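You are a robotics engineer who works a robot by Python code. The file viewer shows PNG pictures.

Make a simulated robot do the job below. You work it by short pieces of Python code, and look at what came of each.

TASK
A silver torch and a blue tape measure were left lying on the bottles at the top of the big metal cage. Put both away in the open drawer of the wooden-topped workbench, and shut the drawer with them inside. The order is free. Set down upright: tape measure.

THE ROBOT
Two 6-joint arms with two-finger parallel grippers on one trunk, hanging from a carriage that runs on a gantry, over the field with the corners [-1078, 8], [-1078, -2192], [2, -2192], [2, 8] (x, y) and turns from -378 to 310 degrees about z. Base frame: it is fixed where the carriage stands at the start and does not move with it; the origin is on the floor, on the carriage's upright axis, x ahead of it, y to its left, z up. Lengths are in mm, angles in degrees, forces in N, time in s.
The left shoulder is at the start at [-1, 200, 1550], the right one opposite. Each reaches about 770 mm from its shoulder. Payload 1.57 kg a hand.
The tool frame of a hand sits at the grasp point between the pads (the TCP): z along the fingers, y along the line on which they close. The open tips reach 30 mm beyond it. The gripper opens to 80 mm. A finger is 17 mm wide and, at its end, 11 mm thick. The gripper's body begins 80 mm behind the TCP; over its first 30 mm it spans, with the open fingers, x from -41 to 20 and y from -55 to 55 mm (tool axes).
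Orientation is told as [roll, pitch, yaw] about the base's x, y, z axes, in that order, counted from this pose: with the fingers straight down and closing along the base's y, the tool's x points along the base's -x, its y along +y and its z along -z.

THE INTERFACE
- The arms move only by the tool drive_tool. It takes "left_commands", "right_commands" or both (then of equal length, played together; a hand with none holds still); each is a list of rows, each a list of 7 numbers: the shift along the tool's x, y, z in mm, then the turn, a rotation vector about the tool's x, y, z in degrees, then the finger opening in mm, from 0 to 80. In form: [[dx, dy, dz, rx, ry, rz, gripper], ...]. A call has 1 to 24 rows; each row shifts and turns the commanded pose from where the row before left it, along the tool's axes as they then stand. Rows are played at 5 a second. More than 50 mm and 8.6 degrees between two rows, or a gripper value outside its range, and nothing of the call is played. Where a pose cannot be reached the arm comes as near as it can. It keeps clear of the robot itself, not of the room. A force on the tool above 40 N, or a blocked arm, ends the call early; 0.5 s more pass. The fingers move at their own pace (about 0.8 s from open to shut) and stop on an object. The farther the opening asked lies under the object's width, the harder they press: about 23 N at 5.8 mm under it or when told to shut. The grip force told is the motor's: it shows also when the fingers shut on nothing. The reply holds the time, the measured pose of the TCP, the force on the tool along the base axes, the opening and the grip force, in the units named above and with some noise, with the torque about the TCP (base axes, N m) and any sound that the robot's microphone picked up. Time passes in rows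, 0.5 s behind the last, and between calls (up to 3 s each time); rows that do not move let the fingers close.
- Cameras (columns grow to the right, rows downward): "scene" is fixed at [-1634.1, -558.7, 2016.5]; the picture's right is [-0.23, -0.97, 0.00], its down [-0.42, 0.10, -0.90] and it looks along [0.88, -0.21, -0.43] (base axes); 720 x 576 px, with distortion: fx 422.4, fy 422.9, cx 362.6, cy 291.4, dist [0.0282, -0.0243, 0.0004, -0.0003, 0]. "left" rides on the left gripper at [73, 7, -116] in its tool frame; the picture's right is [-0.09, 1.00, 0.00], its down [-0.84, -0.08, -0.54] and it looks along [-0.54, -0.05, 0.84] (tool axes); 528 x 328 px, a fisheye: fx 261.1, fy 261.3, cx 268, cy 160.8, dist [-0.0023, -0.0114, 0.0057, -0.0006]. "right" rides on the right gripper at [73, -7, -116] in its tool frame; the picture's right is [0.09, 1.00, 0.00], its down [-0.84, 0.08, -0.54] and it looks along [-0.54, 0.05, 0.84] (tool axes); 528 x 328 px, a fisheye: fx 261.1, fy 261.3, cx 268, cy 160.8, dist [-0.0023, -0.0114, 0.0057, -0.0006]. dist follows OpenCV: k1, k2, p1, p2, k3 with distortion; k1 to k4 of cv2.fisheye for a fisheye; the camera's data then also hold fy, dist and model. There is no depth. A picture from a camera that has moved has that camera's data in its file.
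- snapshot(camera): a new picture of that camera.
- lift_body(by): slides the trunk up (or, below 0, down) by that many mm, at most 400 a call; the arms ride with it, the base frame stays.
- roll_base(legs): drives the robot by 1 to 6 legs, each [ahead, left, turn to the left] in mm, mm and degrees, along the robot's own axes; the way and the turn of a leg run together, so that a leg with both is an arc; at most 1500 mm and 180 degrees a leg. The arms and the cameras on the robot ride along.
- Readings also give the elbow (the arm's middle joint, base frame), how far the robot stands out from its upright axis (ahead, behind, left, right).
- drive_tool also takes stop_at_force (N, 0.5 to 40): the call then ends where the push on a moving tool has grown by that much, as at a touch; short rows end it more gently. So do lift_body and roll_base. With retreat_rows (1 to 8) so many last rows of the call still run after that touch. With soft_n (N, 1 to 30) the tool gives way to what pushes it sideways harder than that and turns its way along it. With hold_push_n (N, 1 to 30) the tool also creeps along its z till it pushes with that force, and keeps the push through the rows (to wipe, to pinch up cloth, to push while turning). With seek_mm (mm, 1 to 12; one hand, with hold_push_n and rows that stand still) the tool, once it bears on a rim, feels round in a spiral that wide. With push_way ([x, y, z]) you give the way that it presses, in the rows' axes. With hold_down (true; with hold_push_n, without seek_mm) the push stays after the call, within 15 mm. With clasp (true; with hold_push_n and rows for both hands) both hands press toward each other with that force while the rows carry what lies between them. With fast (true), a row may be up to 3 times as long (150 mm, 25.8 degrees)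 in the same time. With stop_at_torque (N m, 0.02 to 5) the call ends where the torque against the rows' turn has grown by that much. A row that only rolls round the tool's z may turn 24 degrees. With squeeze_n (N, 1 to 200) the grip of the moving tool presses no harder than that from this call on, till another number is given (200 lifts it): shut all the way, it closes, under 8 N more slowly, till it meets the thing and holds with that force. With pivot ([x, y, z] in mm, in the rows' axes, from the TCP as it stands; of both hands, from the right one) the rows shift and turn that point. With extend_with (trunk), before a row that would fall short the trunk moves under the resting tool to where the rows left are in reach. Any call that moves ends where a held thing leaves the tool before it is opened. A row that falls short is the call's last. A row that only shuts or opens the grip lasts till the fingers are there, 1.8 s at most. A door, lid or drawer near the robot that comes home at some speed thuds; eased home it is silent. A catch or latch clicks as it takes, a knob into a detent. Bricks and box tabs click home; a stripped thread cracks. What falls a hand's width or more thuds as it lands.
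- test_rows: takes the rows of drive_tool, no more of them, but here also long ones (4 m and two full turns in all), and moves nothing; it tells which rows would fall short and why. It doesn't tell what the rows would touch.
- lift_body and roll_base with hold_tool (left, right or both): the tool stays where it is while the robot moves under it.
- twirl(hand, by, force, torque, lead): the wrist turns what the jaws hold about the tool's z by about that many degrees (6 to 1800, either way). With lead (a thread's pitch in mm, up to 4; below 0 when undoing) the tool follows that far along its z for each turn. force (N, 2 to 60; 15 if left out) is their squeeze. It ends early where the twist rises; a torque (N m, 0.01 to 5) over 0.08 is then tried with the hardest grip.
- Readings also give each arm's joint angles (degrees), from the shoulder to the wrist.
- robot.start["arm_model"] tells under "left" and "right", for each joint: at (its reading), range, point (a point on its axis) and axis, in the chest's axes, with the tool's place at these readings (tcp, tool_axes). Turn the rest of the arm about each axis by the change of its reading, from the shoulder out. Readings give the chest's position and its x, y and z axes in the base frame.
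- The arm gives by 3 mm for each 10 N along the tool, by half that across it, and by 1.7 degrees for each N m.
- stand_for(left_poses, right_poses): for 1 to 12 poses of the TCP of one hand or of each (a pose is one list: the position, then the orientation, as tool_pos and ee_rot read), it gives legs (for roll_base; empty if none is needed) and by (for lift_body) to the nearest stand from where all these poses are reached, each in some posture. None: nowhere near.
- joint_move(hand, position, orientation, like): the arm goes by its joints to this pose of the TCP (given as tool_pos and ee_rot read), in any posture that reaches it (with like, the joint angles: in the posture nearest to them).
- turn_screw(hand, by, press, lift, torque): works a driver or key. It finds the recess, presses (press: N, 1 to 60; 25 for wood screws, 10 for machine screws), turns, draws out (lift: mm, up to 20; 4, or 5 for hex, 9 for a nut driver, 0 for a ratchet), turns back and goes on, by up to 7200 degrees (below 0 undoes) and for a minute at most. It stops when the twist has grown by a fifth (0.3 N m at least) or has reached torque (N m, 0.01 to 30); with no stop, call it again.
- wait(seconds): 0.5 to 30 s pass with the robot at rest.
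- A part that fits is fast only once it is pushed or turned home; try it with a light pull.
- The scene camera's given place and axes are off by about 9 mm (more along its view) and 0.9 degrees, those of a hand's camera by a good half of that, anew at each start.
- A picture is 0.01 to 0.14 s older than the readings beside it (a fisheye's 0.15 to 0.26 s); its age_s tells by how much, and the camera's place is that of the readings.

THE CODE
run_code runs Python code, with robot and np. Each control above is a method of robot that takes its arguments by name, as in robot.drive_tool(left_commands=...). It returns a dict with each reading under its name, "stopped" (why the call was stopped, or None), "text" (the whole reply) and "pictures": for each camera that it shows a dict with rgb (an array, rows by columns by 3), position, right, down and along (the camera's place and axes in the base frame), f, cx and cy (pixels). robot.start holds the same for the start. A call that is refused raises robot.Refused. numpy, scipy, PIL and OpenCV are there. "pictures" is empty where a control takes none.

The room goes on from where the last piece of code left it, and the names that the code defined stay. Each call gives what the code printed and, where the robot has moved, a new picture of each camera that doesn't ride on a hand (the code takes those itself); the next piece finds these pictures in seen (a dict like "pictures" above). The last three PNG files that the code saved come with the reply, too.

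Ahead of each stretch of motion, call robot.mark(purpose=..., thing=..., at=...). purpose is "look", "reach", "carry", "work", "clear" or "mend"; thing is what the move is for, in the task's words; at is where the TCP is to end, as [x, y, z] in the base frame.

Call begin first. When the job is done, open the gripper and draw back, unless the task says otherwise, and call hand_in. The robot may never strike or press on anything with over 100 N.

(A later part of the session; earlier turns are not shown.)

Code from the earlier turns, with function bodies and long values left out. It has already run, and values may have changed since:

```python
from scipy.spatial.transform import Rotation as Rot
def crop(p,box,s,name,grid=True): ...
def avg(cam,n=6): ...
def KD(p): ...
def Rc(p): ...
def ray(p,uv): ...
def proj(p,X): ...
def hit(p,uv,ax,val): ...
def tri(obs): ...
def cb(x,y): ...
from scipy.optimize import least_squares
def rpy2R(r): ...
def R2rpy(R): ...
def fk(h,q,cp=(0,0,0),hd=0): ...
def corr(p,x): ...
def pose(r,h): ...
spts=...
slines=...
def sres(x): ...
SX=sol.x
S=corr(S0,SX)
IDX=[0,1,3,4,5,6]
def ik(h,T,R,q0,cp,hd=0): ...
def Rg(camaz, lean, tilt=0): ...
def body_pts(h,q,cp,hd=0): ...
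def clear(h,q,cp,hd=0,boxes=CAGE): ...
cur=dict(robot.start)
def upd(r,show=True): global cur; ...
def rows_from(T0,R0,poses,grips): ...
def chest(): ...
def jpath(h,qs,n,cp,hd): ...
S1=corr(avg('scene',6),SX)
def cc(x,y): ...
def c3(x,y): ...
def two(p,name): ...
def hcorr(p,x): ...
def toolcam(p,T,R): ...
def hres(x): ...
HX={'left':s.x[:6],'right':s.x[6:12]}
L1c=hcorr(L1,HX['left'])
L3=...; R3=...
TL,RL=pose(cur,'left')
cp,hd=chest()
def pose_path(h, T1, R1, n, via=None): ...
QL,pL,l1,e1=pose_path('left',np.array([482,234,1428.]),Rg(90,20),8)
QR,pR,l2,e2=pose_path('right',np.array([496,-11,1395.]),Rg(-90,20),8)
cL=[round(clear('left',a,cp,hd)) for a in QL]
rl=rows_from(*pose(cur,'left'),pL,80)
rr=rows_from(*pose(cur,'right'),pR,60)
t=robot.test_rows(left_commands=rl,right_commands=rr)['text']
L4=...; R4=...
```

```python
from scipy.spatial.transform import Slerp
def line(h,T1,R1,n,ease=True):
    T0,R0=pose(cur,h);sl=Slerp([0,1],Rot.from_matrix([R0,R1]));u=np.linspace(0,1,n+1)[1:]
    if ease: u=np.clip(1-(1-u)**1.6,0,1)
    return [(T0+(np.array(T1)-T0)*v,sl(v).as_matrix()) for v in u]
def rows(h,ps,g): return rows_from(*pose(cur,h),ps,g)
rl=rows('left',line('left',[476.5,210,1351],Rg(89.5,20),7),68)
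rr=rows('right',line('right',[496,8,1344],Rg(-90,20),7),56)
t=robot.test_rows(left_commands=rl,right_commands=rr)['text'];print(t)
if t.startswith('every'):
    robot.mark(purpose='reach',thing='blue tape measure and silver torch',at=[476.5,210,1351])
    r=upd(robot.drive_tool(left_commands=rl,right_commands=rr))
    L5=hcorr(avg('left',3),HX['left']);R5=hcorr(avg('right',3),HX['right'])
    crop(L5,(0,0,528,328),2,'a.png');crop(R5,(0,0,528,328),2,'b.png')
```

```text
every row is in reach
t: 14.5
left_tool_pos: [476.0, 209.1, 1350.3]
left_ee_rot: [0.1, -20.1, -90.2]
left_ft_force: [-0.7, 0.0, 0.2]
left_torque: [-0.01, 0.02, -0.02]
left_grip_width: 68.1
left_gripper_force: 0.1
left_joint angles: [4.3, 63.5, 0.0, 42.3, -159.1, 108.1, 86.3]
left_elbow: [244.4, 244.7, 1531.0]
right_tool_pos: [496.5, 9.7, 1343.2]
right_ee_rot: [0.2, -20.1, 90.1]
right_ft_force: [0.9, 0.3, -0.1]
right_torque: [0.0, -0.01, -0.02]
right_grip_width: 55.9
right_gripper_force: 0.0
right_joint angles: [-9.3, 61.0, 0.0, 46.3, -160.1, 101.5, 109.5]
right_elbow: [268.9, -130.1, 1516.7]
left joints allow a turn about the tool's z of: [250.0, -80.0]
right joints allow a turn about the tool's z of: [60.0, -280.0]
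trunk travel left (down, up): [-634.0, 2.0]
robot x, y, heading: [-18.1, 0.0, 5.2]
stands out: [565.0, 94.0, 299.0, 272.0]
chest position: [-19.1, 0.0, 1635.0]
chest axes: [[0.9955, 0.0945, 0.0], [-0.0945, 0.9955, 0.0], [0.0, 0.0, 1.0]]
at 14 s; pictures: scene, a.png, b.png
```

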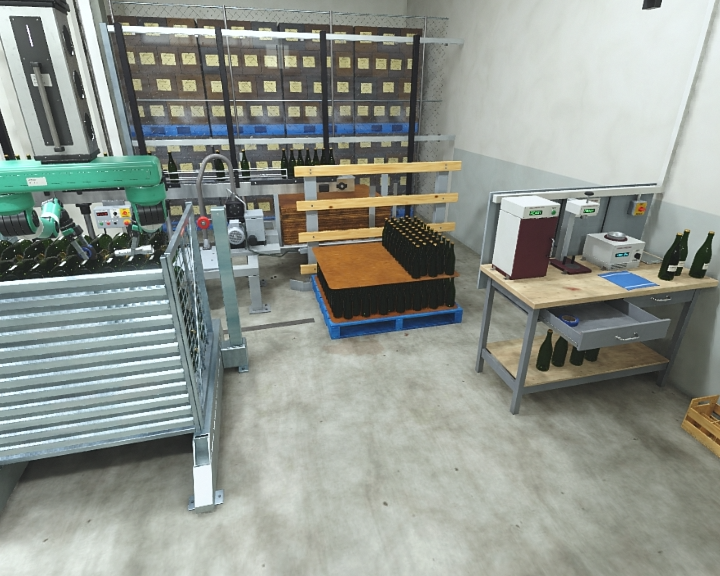

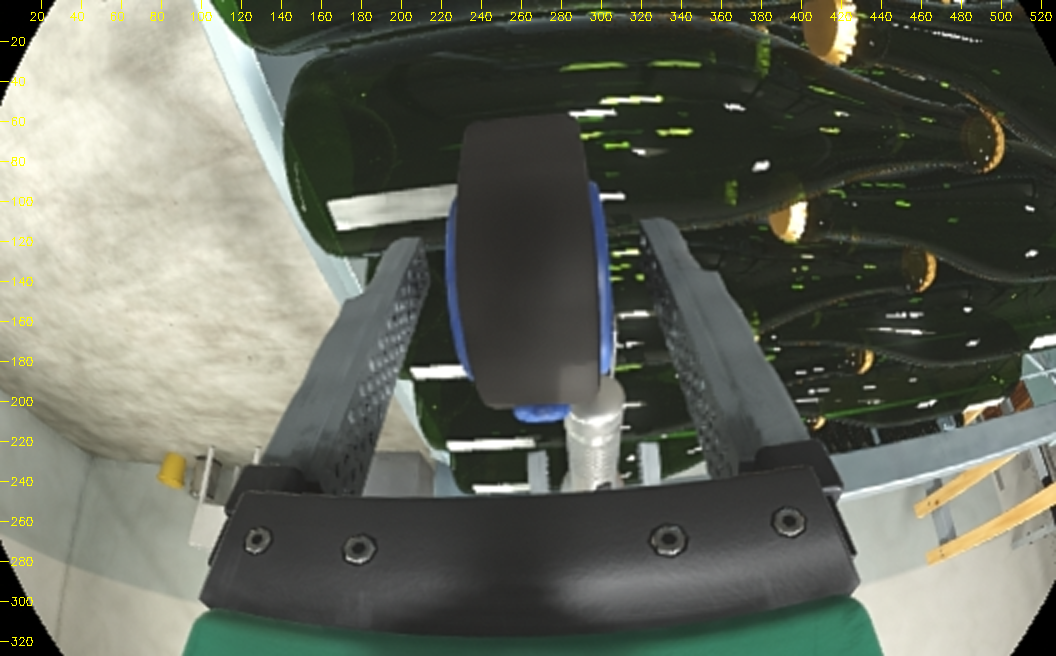

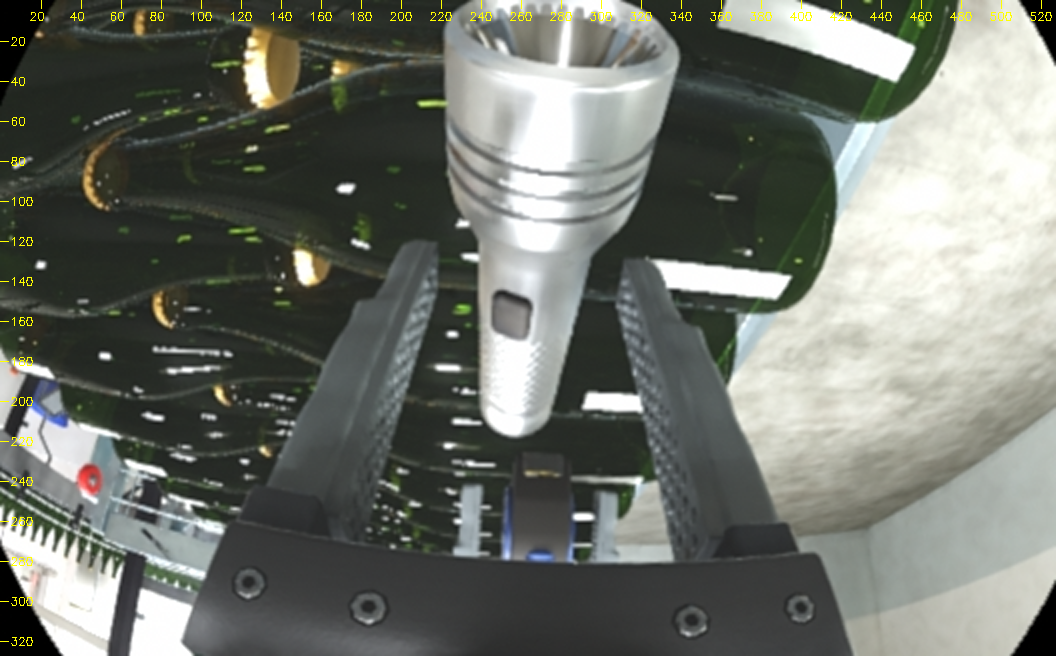

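```python
print(tri([(R4,c3(771,358)),(R5,(255.3,157)),(R3,c3(1442,273))]))
z=[0,0,0,0,0,0,0]
r=upd(robot.drive_tool(left_commands=[z,z],right_commands=[z,z]))
stG=dict(cur)
L6=hcorr(avg('left',3),HX['left']);R6=hcorr(avg('right',3),HX['right'])
if 35<cur['left_grip_width']<46 and 23<cur['right_grip_width']<32:
    TL,RL=pose(cur,'left');TR,RR=pose(cur,'right')
    def lin(h,d,us): 
        T,R=pose(cur,h);return [(T+np.array(d)*[u*u,u*u,u],R) for u in us]
    us=[.1,.3,.55,.8,1]
    rl=rows('left',lin('left',[8,8,68],us),0);rr=rows('right',lin('right',[2,0,72],us),0)
    t=robot.test_rows(left_commands=rl,right_commands=rr)['text'];print(t)
    if t.startswith('every'):
        robot.mark(purpose='carry',thing='blue tape measure and silver torch',at=[float(v) for v in TL+[8,8,68]])
        r=upd(robot.drive_tool(left_commands=rl,right_commands=rr))
L7=hcorr(avg('left',3),HX['left']);R7=hcorr(avg('right',3),HX['right']);S7=corr(avg('scene',4),SX)
crop(np.vstack([np.hstack([L6['rgb'],R6['rgb']]),np.hstack([L7['rgb'],R7['rgb']])]),(0,0,1056,656),1.5,'a.png',False);crop(S7,(20,190,240,310),6,'c.png')
```

```text
(array([ 502. ,    8.6, 1340.6]), [1.1, 1.7, 0.6])
t: 16.3
left_tool_pos: [476.0, 209.0, 1350.2]
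left_ee_rot: [0.2, -20.1, -90.2]
left_ft_force: [-0.6, 0.0, 0.3]
left_mean force: [-0.09, 0.11, 0.54]
left_torque: [0.02, -0.07, 0.02]
left_grip_width: 31.9
left_gripper_force: 23.3
left_joint angles: [4.3, 63.4, 0.0, 42.5, -159.1, 108.1, 86.3]
left_elbow: [243.4, 245.1, 1529.9]
right_tool_pos: [496.9, 10.1, 1343.4]
right_ee_rot: [0.0, -20.0, 90.0]
right_ft_force: [-0.4, 0.0, -0.4]
right_mean force: [-0.12, -0.03, 0.07]
right_torque: [0.02, 0.02, -0.02]
right_grip_width: 29.3
right_gripper_force: 23.4
right_joint angles: [-9.4, 60.8, 0.0, 46.7, -160.3, 101.5, 109.8]
right_elbow: [270.4, -128.6, 1515.8]
left joints allow a turn about the tool's z of: [250.0, -80.0]
right joints allow a turn about the tool's z of: [60.0, -280.0]
trunk travel left (down, up): [-634.0, 2.0]
robot x, y, heading: [-18.1, 0.0, 5.2]
stands out: [559.0, 94.0, 299.0, 272.0]
chest position: [-19.2, 0.0, 1635.0]
chest axes: [[0.9955, 0.0945, -0.0001], [-0.0945, 0.9955, 0.0], [0.0001, 0.0, 1.0]]
at 16 s; pictures: scene, a.png, c.png
```

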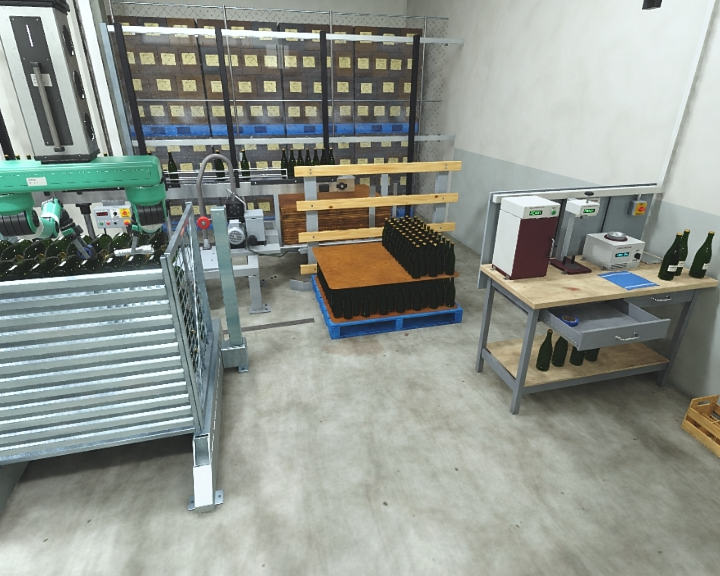

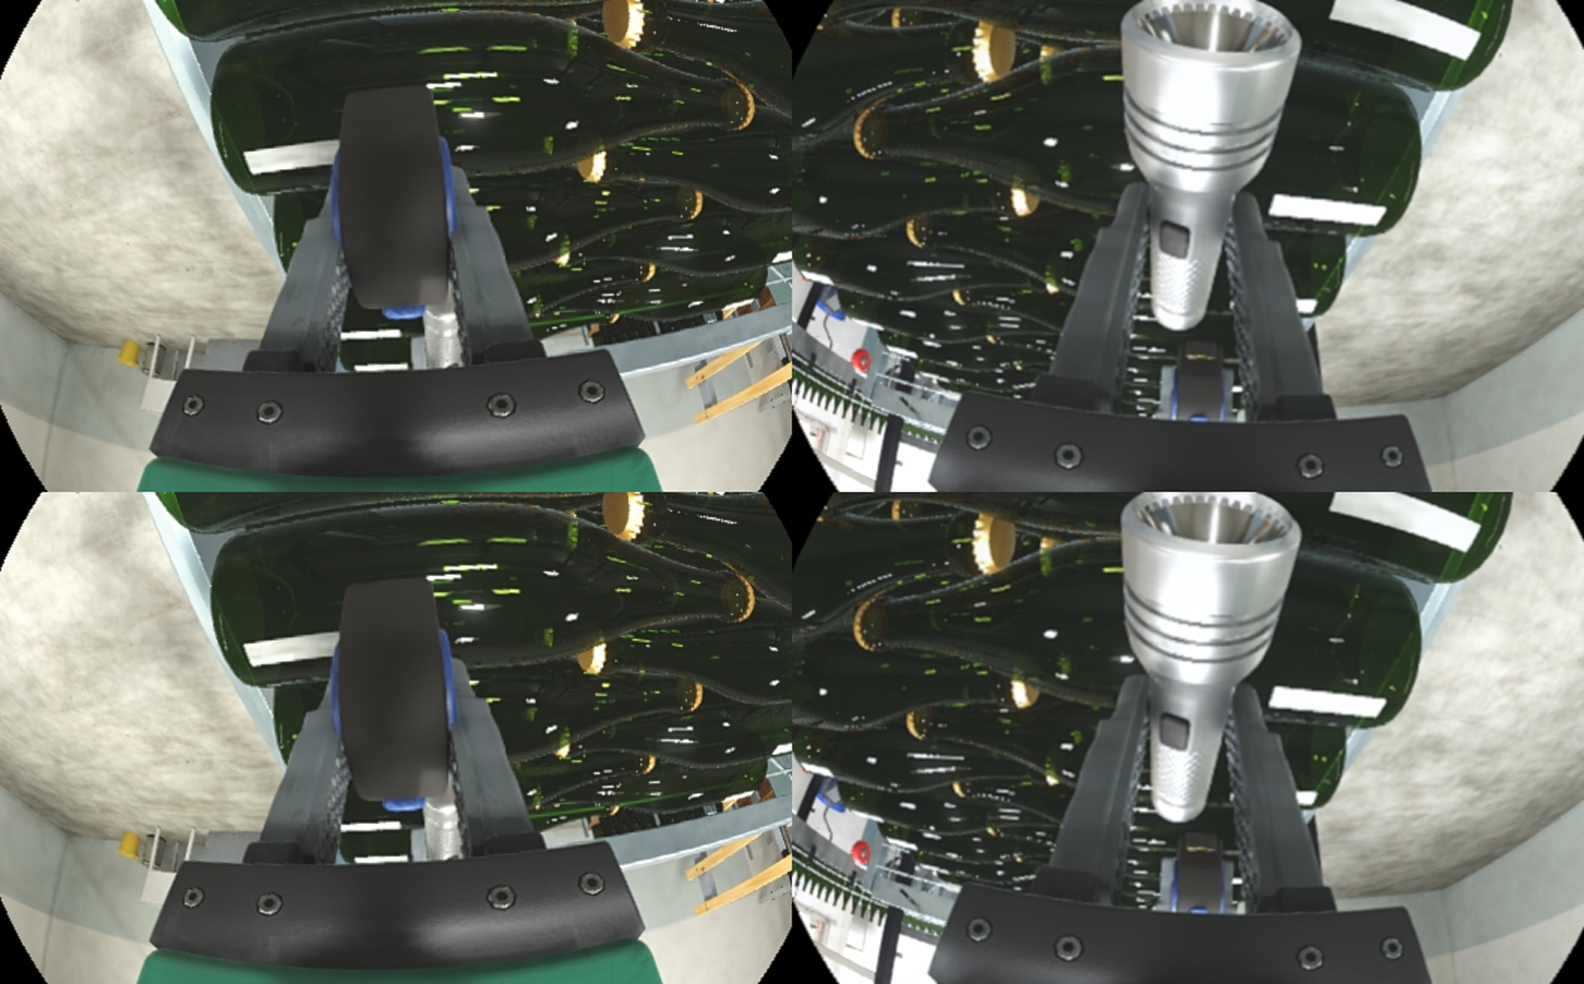

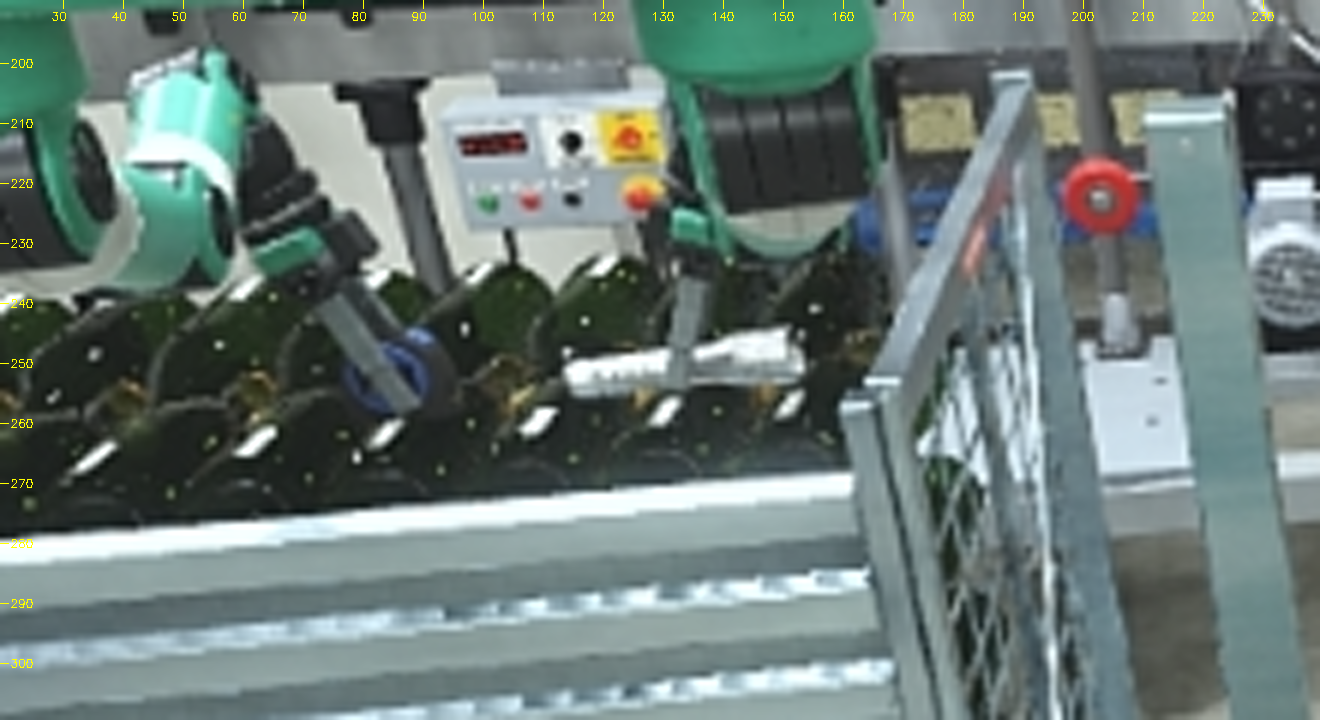

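```python
def lin(h,d,us): 
    T,R=pose(cur,h);return [(T+np.array(d)*[u*u,u*u,u],R) for u in us]
TL,RL=pose(cur,'left')
us=[.1,.3,.55,.8,1]
rl=rows('left',lin('left',[8,10,74],us),0);rr=rows('right',lin('right',[3,0,78],us),0)
t=robot.test_rows(left_commands=rl,right_commands=rr)['text'];print(t)
if t.startswith('every'):
    robot.mark(purpose='carry',thing='blue tape measure and silver torch',at=[180,-2500,745])
    r=upd(robot.drive_tool(left_commands=rl,right_commands=rr))
L7=hcorr(avg('left',3),HX['left']);R7=hcorr(avg('right',3),HX['right']);S7=corr(avg('scene',4),SX)
crop(np.vstack([np.hstack([L6['rgb'],R6['rgb']]),np.hstack([L7['rgb'],R7['rgb']])]),(0,0,1056,656),1.5,'a.png',False);crop(S7,(20,190,240,310),6,'c.png')
print('rail corner',tri([(S7,cc(894,380)),(L4,c3(724,712)),(L3,c3(224,825))]))
print('box',[hit(S,cb(*q),2,865) for q in[(240,357),(455,337)]],hit(S,(522,205),0,570))
print('roll',hit(S,cb(595,592),2,730))
```

```text
every row is in reach
t: 18.3
left_tool_pos: [483.3, 218.2, 1423.8]
left_ee_rot: [0.1, -20.1, -90.2]
left_ft_force: [-0.5, 0.8, -2.4]
left_torque: [0.02, -0.01, 0.0]
left_grip_width: 31.9
left_gripper_force: 22.8
left_joint angles: [5.2, 73.2, 0.0, 38.4, -158.3, 113.8, 87.6]
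left_elbow: [252.7, 255.2, 1579.9]
right_tool_pos: [497.9, 9.7, 1421.7]
right_ee_rot: [0.0, -20.0, 90.0]
right_ft_force: [-0.5, -0.4, -2.2]
right_torque: [0.02, -0.05, 0.0]
right_grip_width: 29.3
right_gripper_force: 22.6
right_joint angles: [-9.3, 68.2, 0.0, 49.5, -159.2, 111.1, 113.4]
right_elbow: [283.6, -123.4, 1552.2]
left joints allow a turn about the tool's z of: [260.0, -80.0]
right joints allow a turn about the tool's z of: [50.0, -280.0]
trunk travel left (down, up): [-634.0, 2.0]
robot x, y, heading: [-18.1, 0.0, 5.2]
stands out: [567.0, 94.0, 308.0, 272.0]
chest position: [-19.3, 0.0, 1635.0]
chest axes: [[0.9955, 0.0945, -0.0003], [-0.0945, 0.9955, 0.0], [0.0003, 0.0001, 1.0]]
rail corner (array([ 388.3, -160.6, 1316.5]), [25.9, 15.7, 11.0])
box [array([  715.5, -2221.4,   865. ]), array([  709.6, -2500.1,   865. ])] [  570.  -2118.7  1418.5]
roll [  339.6 -2432.3   730. ]
at 18 s; pictures: scene, a.png, c.png
```

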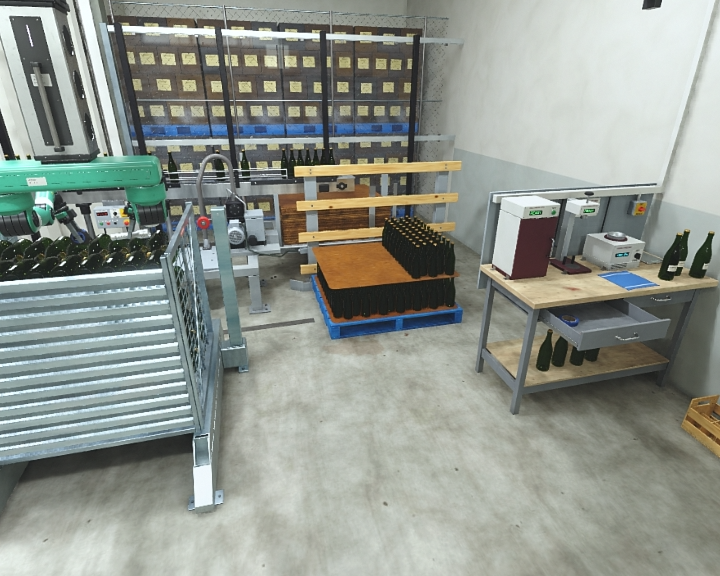

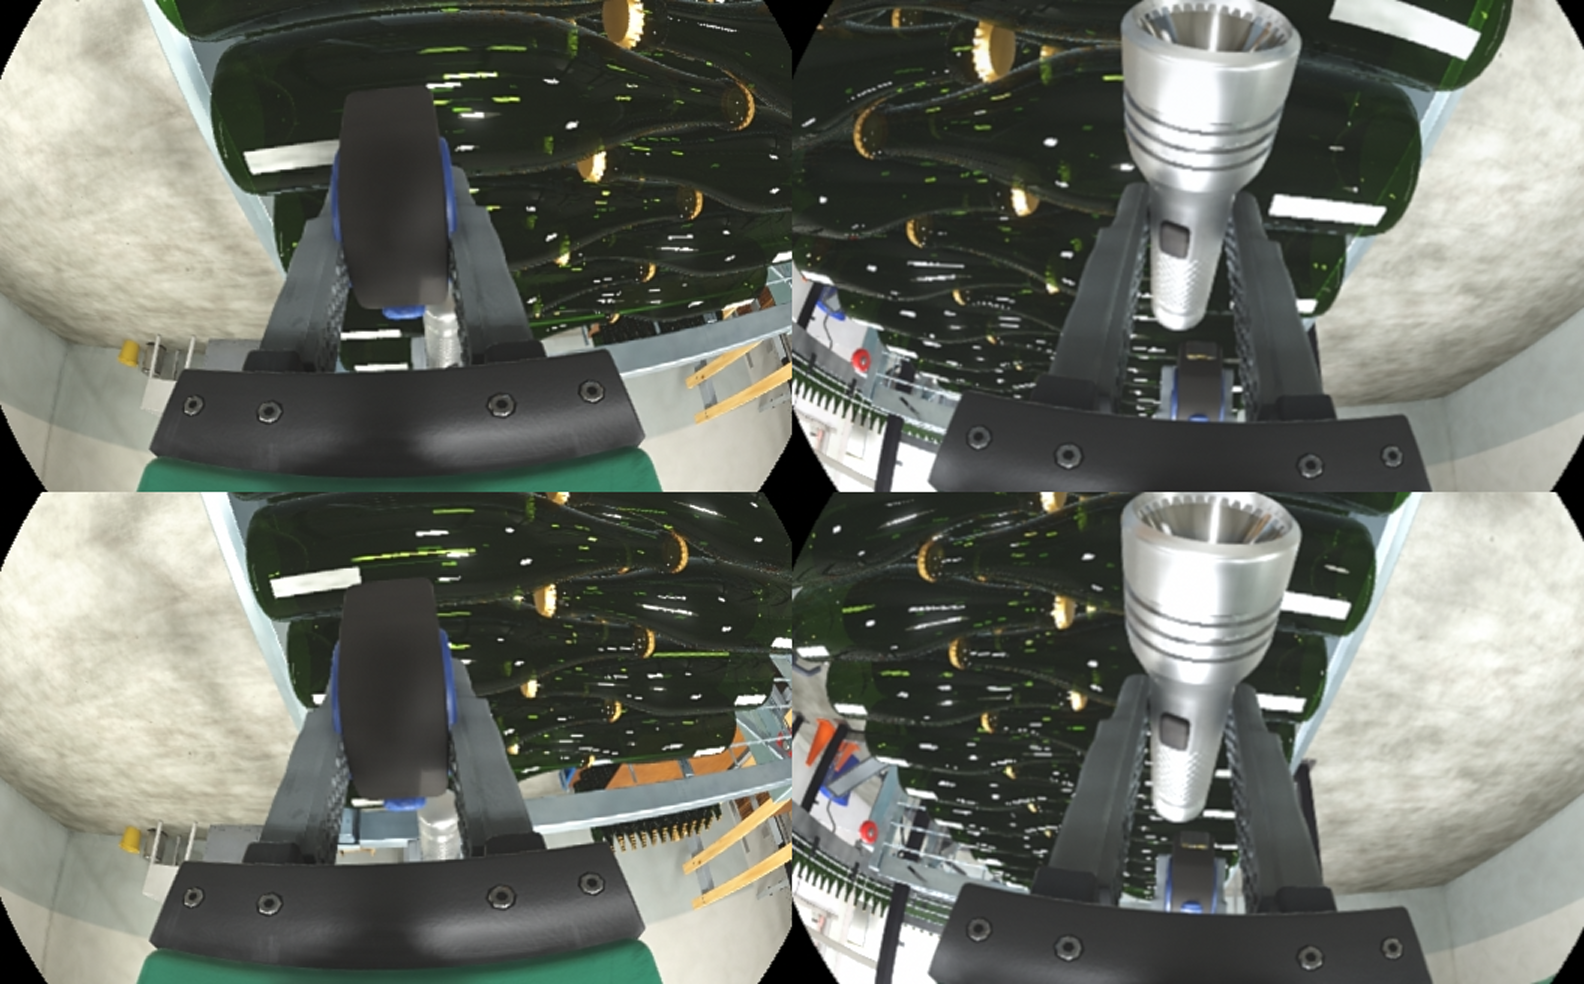

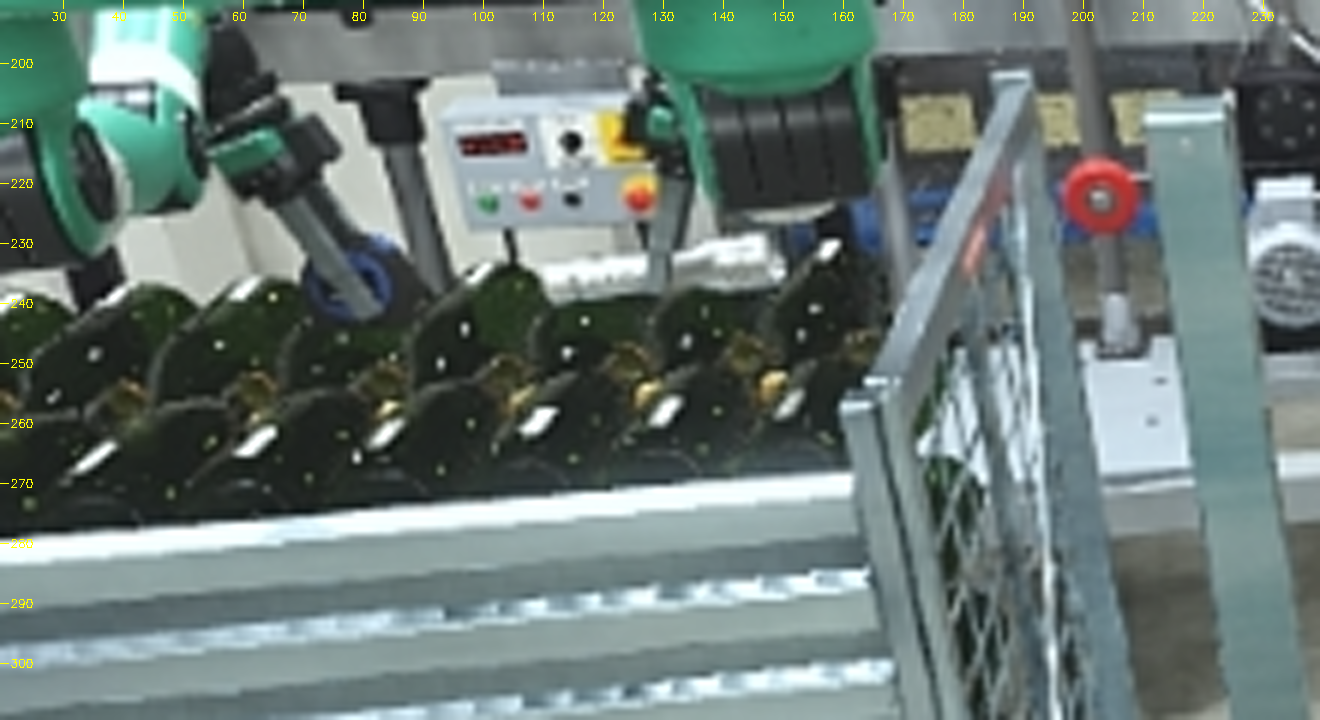

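```python
print('rail',tri([(L4,c3(724,712)),(L3,c3(224,825))]),[hit(S7,cc(894,380),0,x) for x in(390,420)],hit(S7,cc(875,400),0,365))
print(proj(L4,[[390,-160,z] for z in (1310,1325,1340)])*3,proj(L3,[[390,-160,z] for z in (1310,1325,1340)])*3)
for hdn,zc in((-30,1220),(-35,1200),(-40,1180)):
    c=np.array([-15,-2186,zc])
    for z in (745,880):
        a=ik('left',np.array([190,-2480,z]),Rg(30,20),[-40,40,0,50,-155,70,90],c,hdn)
        b=ik('right',np.array([235,-2690,z-8]),Rg(-170,20),[20,40,0,50,-155,70,90],c,hdn)
        print(hdn,z,a[0][IDX],round(a[1],1),b[0][IDX],round(b[1],1),fk('left',a[0],c,hdn)[2][3],fk('right',b[0],c,hdn)[2][3],round(min(np.linalg.norm(p-q)-r1-r2 for p,r1 in body_pts('left',a[0],c,hdn) for q,r2 in body_pts('right',b[0],c,hdn))))
def leg(p0,p1):
    th=np.radians(p1[2]-p0[2]);d=np.array(p1[:2])-p0[:2];a=-(np.radians(p0[2])+th/2)
    v=np.array([[np.cos(a),-np.sin(a)],[np.sin(a),np.cos(a)]])@d*(1 if abs(th)<1e-6 else th/2/np.sin(th/2))
    return [float(v[0]),float(v[1]),float(np.degrees(th))]
b0=np.array(cur['robot x, y, heading']);b1=np.array([-105,-1093,-14]);b2=np.array([-15,-2186,-33])
legs=[leg(b0,b1),leg(b1,b2)];print(legs)
```

```text
rail (array([ 403.4, -129.6, 1342.8]), [1.0, 1.0]) [array([ 390. , -147.2, 1291.1]), array([ 420. , -141.1, 1280.4])] [ 365.  -136.1 1285. ]
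[[711.5 683.7]
 [711.  703.5]
 [710.5 723.8]] [[208.  801.7]
 [218.2 819.9]
 [228.9 838.4]]
-30 745 [ -38.1   43.9   37.4 -159.8   79.1   94.7] 0.0 [  21.5   36.7   49.5 -162.    77.   115.8] 0.0 [  172.  -2230.5  1025. ] [   14.6 -2521.6   997.3] 81
-30 880 [ -38.1   43.8   70.7 -158.8  110.2  106.3] 0.0 [  21.5   38.9   78.4 -161.7  106.6  125.4] 0.0 [  171.8 -2230.1  1024.5] [   19.7 -2528.   1005.2] 81
-35 745 [ -34.4   37.6   54.7 -160.3   89.    99.7] 0.0 [  15.8   40.9   46.4 -162.2   77.8  116.8] 0.0 [  173.6 -2220.3   980.4] [   11.8 -2522.8   993. ] 81
-35 880 [ -34.5   42.6   77.7 -158.   115.   109.8] 3.5 [  15.8   43.6   74.1 -161.8  106.8  126.1] 0.0 [  180.  -2237.4   999.5] [   17.9 -2530.1  1003.8] 79
-40 745 [ -30.7   33.6   66.9 -160.2   96.3  103.6] 0.0 [  10.3   45.8   41.4 -162.3   77.6  117.3] 0.0 [  178.  -2217.6   946.3] [   10.3 -2524.    993. ] 81
-40 880 [ -30.7   42.4   79.5 -157.2  115.   111.9] 24.8 [  10.3   48.7   68.6 -162.   106.3  126.5] 0.0 [  188.7 -2249.1   978.7] [   16.1 -2531.   1005.2] 67
[[-2.803083441580193, -1101.5925791159107, -19.2], [520.7509179253558, -970.9017609857675, -19.0]]
at 18 s; pictures: none, as the robot has not moved
```

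```python
b1=np.array([-105,-1093,-13]);b2=np.array([-15,-2186,-31])
robot.mark(purpose='carry',thing='blue tape measure and silver torch',at=[190,-2480,745])
r=upd(robot.roll_base(legs=[leg(b0,b1),leg(b1,b2)]))
st8=dict(cur)
L8=hcorr(avg('left',4),HX['left']);R8=hcorr(avg('right',4),HX['right']);S8r=avg('scene',6);S8=corr(S8r,SX)
crop(L8,(0,0,528,328),3,'a.png');crop(R8,(0,0,528,328),3,'b.png');crop(S8,(480,80,720,260),6,'c.png')
```

```text
t: 29.1
left_tool_pos: [510.7, -2316.5, 1423.3]
left_ee_rot: [0.1, -20.1, -126.8]
left_ft_force: [-0.1, -0.5, -3.1]
left_torque: [-0.05, -0.04, 0.02]
left_grip_width: 31.9
left_gripper_force: 22.9
left_joint angles: [5.3, 73.4, 0.0, 37.8, -158.3, 113.5, 87.5]
left_elbow: [348.4, -2153.1, 1579.2]
right_tool_pos: [398.7, -2492.9, 1420.9]
right_ee_rot: [0.0, -20.0, 53.5]
right_ft_force: [-1.2, -0.5, -1.8]
right_torque: [0.0, -0.01, -0.01]
right_grip_width: 29.3
right_gripper_force: 22.7
right_joint angles: [-9.3, 68.1, 0.0, 49.6, -159.2, 111.1, 113.5]
right_elbow: [147.6, -2472.3, 1552.3]
trunk travel left (down, up): [-634.0, 2.0]
robot x, y, heading: [-24.5, -2193.4, -31.3]
stands out: [568.0, 94.0, 309.0, 272.0]
chest position: [-23.6, -2192.6, 1635.6]
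chest axes: [[0.8558, -0.5173, -0.0003], [0.5173, 0.8558, 0.0], [0.0002, -0.0001, 1.0]]
at 29 s; pictures: scene, a.png, b.png, c.png
```

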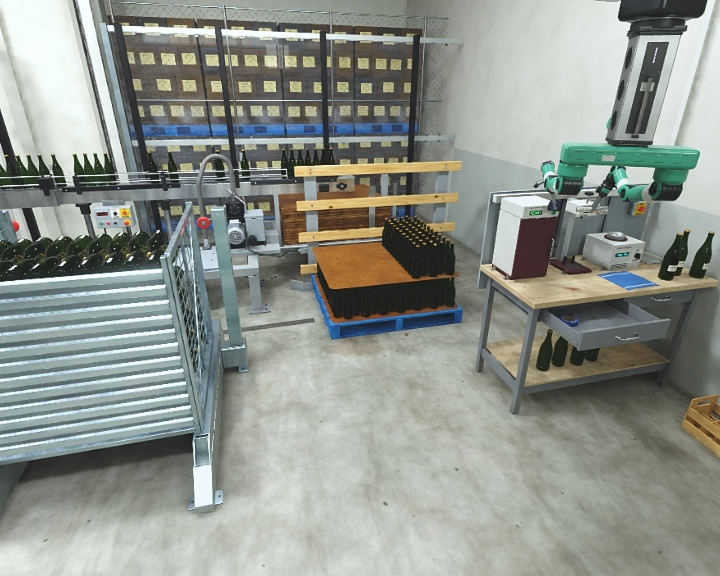

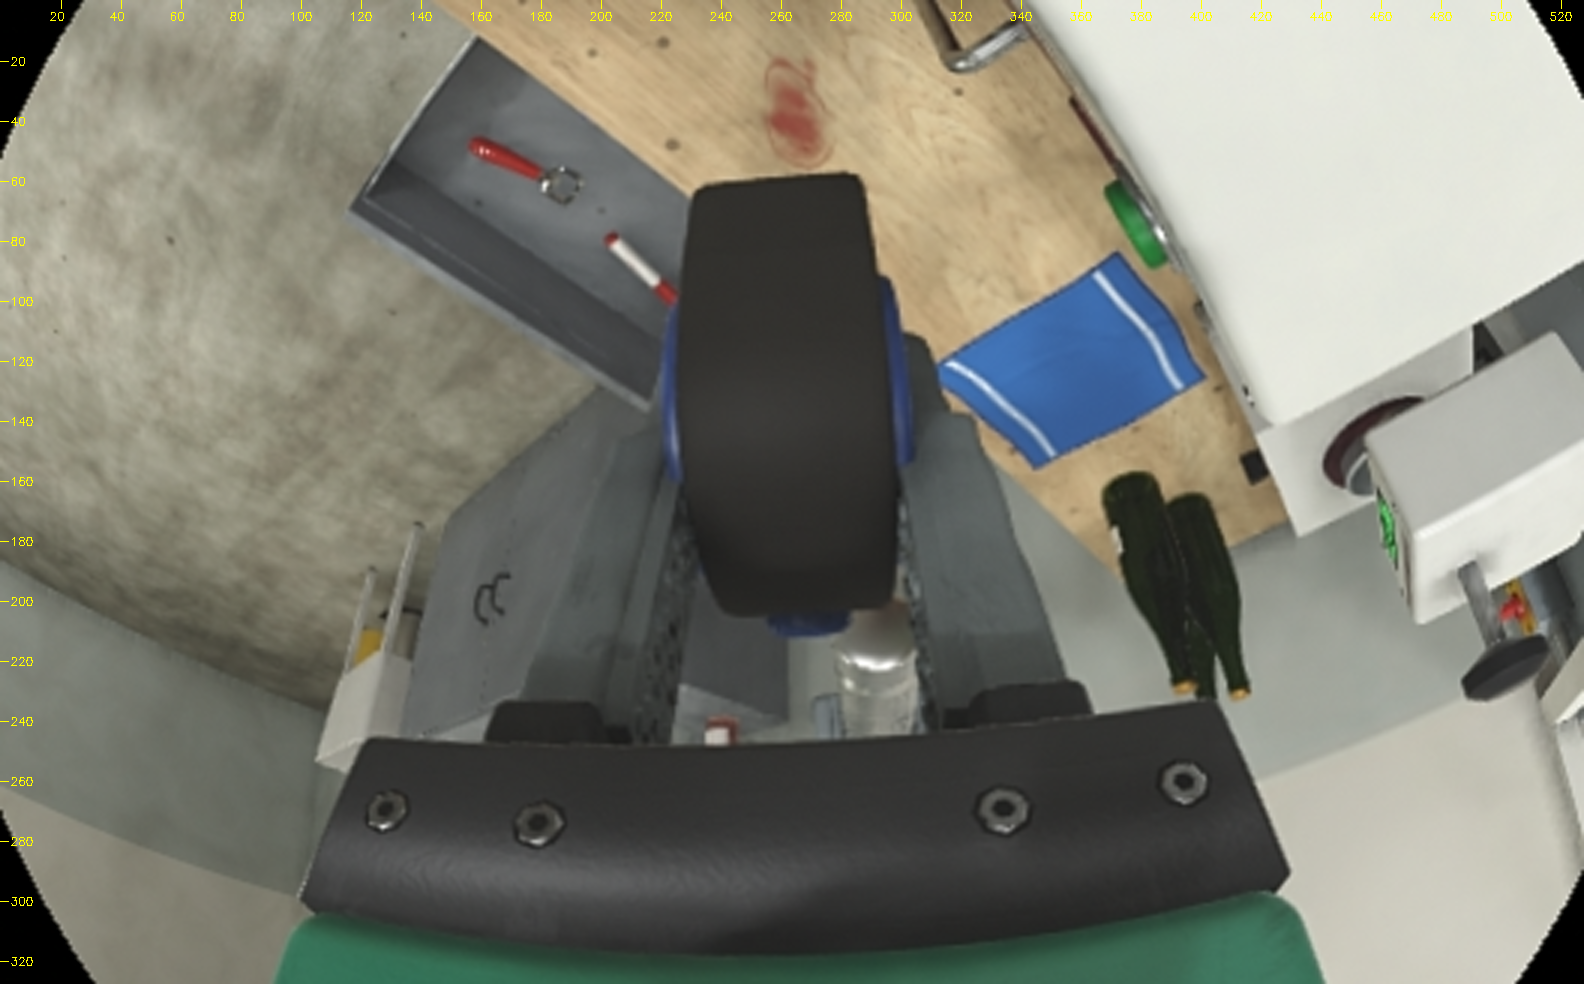

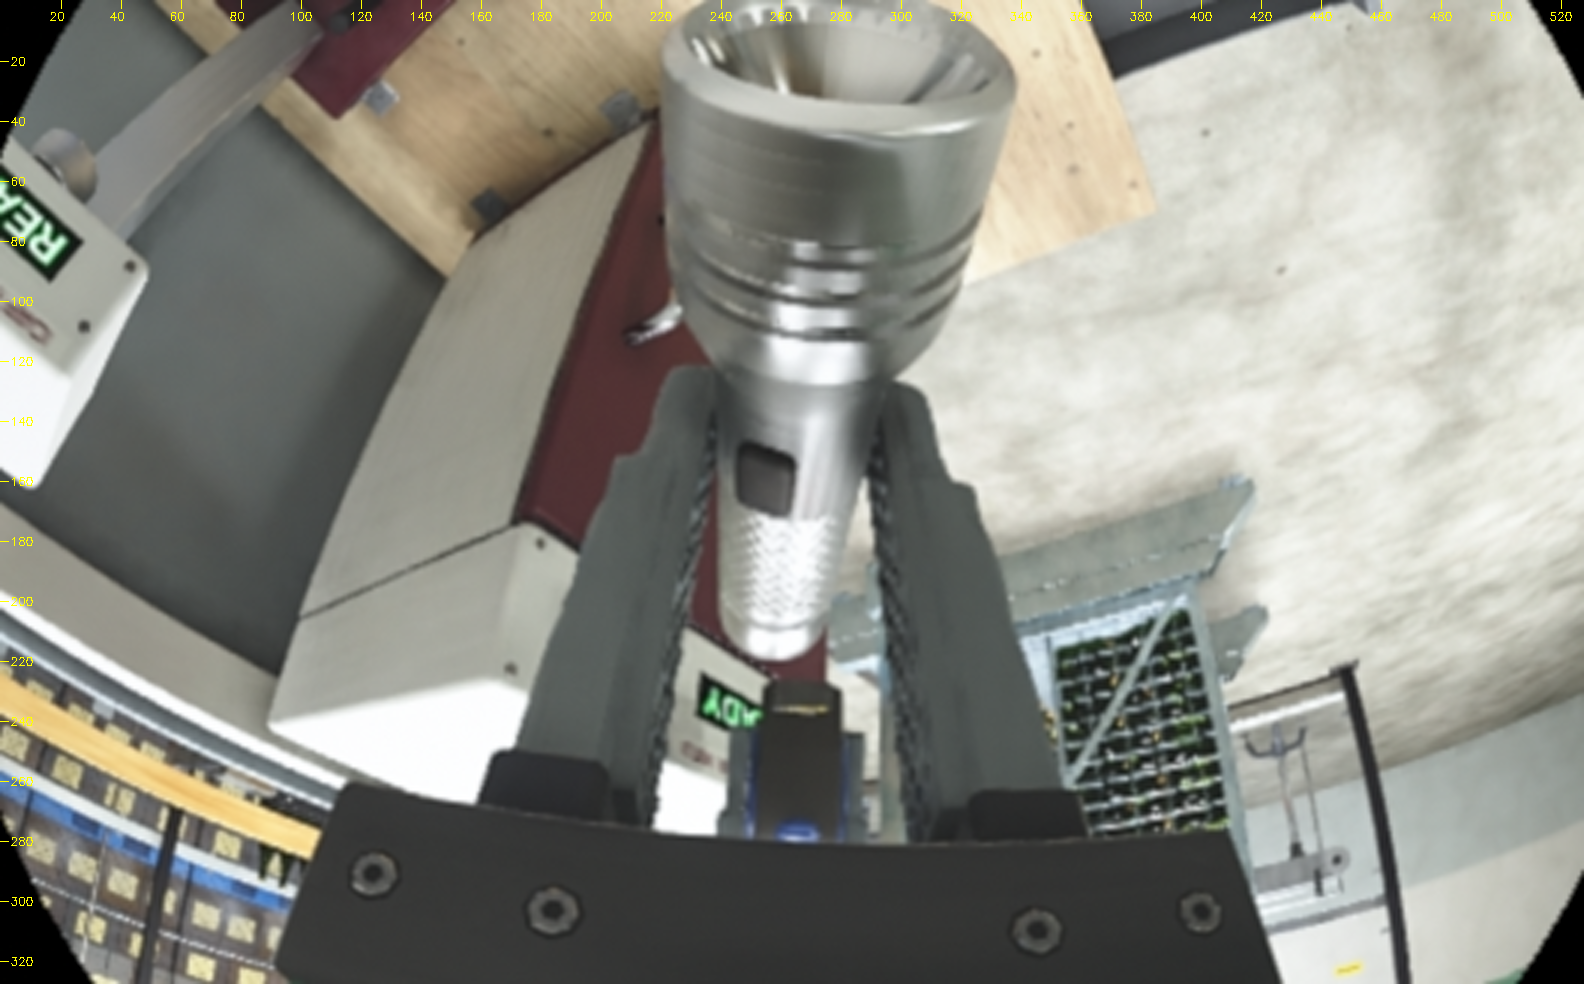

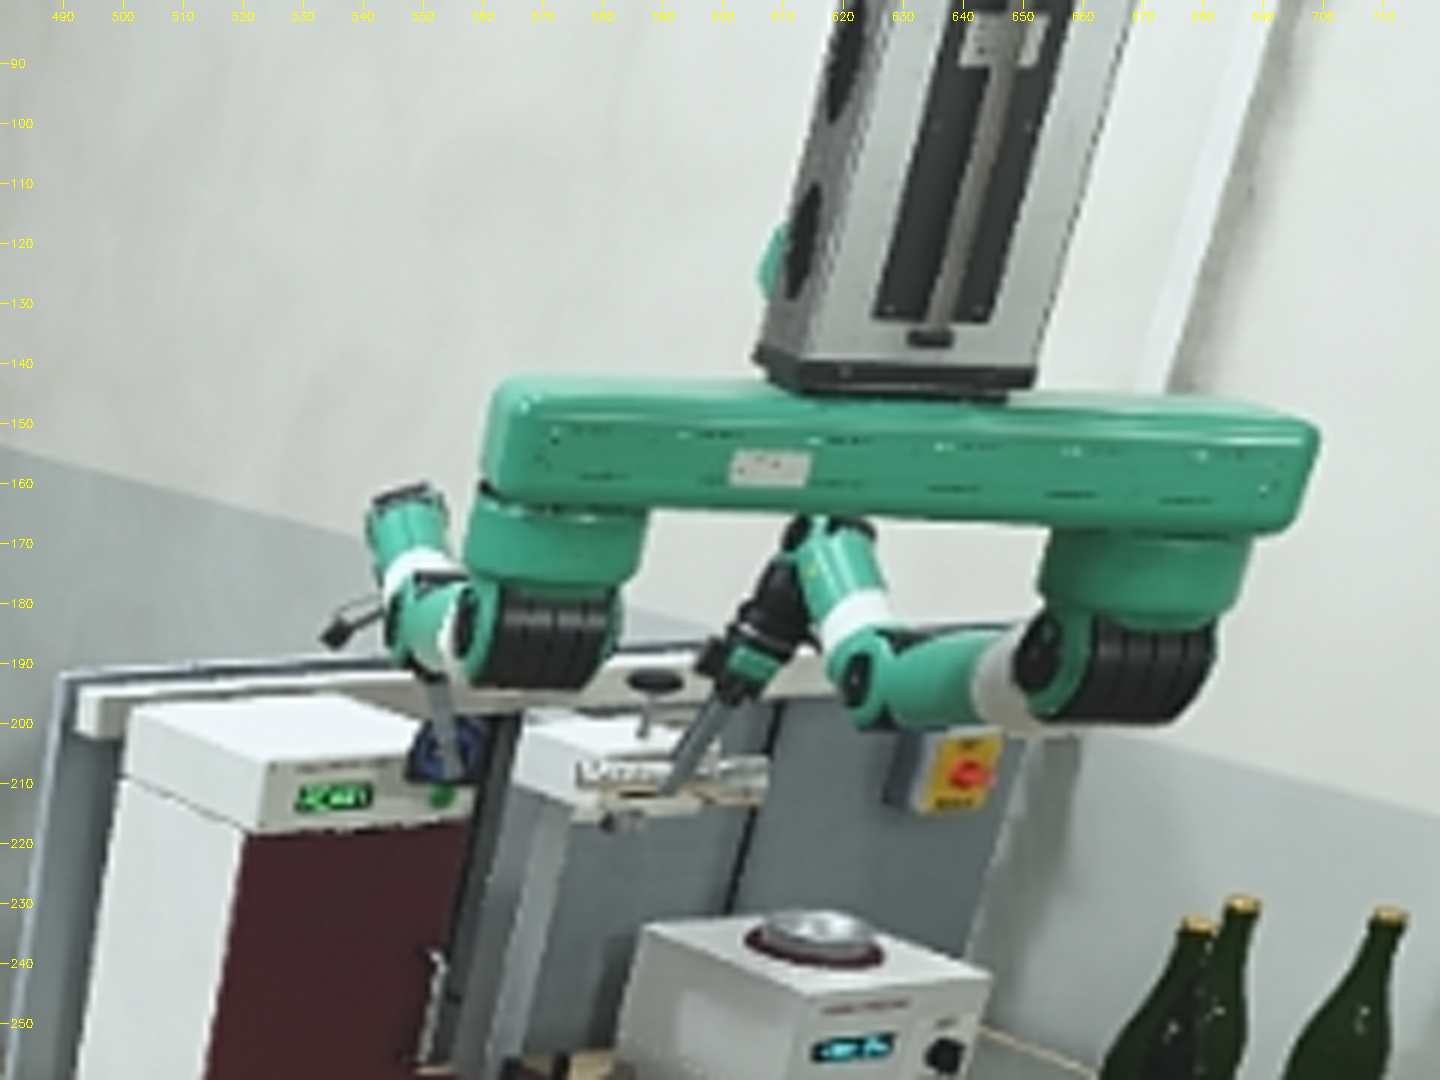

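```python
TL,RL=pose(cur,'left');TR,RR=pose(cur,'right')
def cd(x,y): return (480+x/6-.5,80+y/6-.5)
new=[(TL+RL@[79,7,-126],cd(337,632)),(TL+RL@[0,-22,29.5],cd(452,772)),(TR+RR@[0,20,29.5],cd(667,792))]
for X,uv in new: print(proj(S8,X),uv)
spts+=new; slines=[l for i,l in enumerate(slines) if i!=5]
sol=least_squares(sres,SX);SX=sol.x;print(SX.round(2).tolist(),sres(SX))
S8=corr(S8r,SX)
print('bench corner',tri([(S8,cb(388,505)),(R8,c3(1157,211))]))
print('cloth',[tri([(S8,cb(*a)),(L8,c3(*b))]) for a,b in[((765,328),(1118,251)),((935,304),(1205,377)),((1140,393),(1035,470))]])
print('front L',tri([(S8,cb(680,674)),(L8,c3(347,211))]))
print('front R',tri([(S8,cb(1204,597)),(L8,c3(648,411))]))
crop(L8,(105,0,245,145),8,'a.png');crop(S8,(530,285,680,360),10,'b.png')
```

```text
[[539.1 187.5]] (535.6666666666666, 184.83333333333331)
[[558.2 210.3]] (554.8333333333334, 208.16666666666666)
[[593.3 213.2]] (590.6666666666666, 211.5)
[-0.33, -0.45, -1.28, -11.25, 1.33, 3.37] [-1.5 -0.   0.5  0.9  0.5 -0.2 -1.2 -0.6  0.3 -0.6  0.9  1.   0.9  0.2 -0.4 -0.6 -0.4 -0.1  0.2 -0.2  0.3 -0.7  0.6  1.  -0.3 -0.5 -1.3 -1.4  0.2
  0.4]
bench corner (array([  265.9, -2110.3,   893.2]), [3.3, 3.3])
cloth [(array([  541.4, -2792.5,   896.5]), [1.4, 1.4]), (array([  555.2, -3042.4,   897.4]), [1.6, 1.6]), (array([  293.3, -3056.6,   896.4]), [1.3, 1.3])]
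front L (array([  -24. , -2216.6,   848.6]), [3.1, 3.1])
front R (array([  -67.1, -2701.2,   859.2]), [43.4, 43.4])
at 29 s; pictures: a.png, b.png
```

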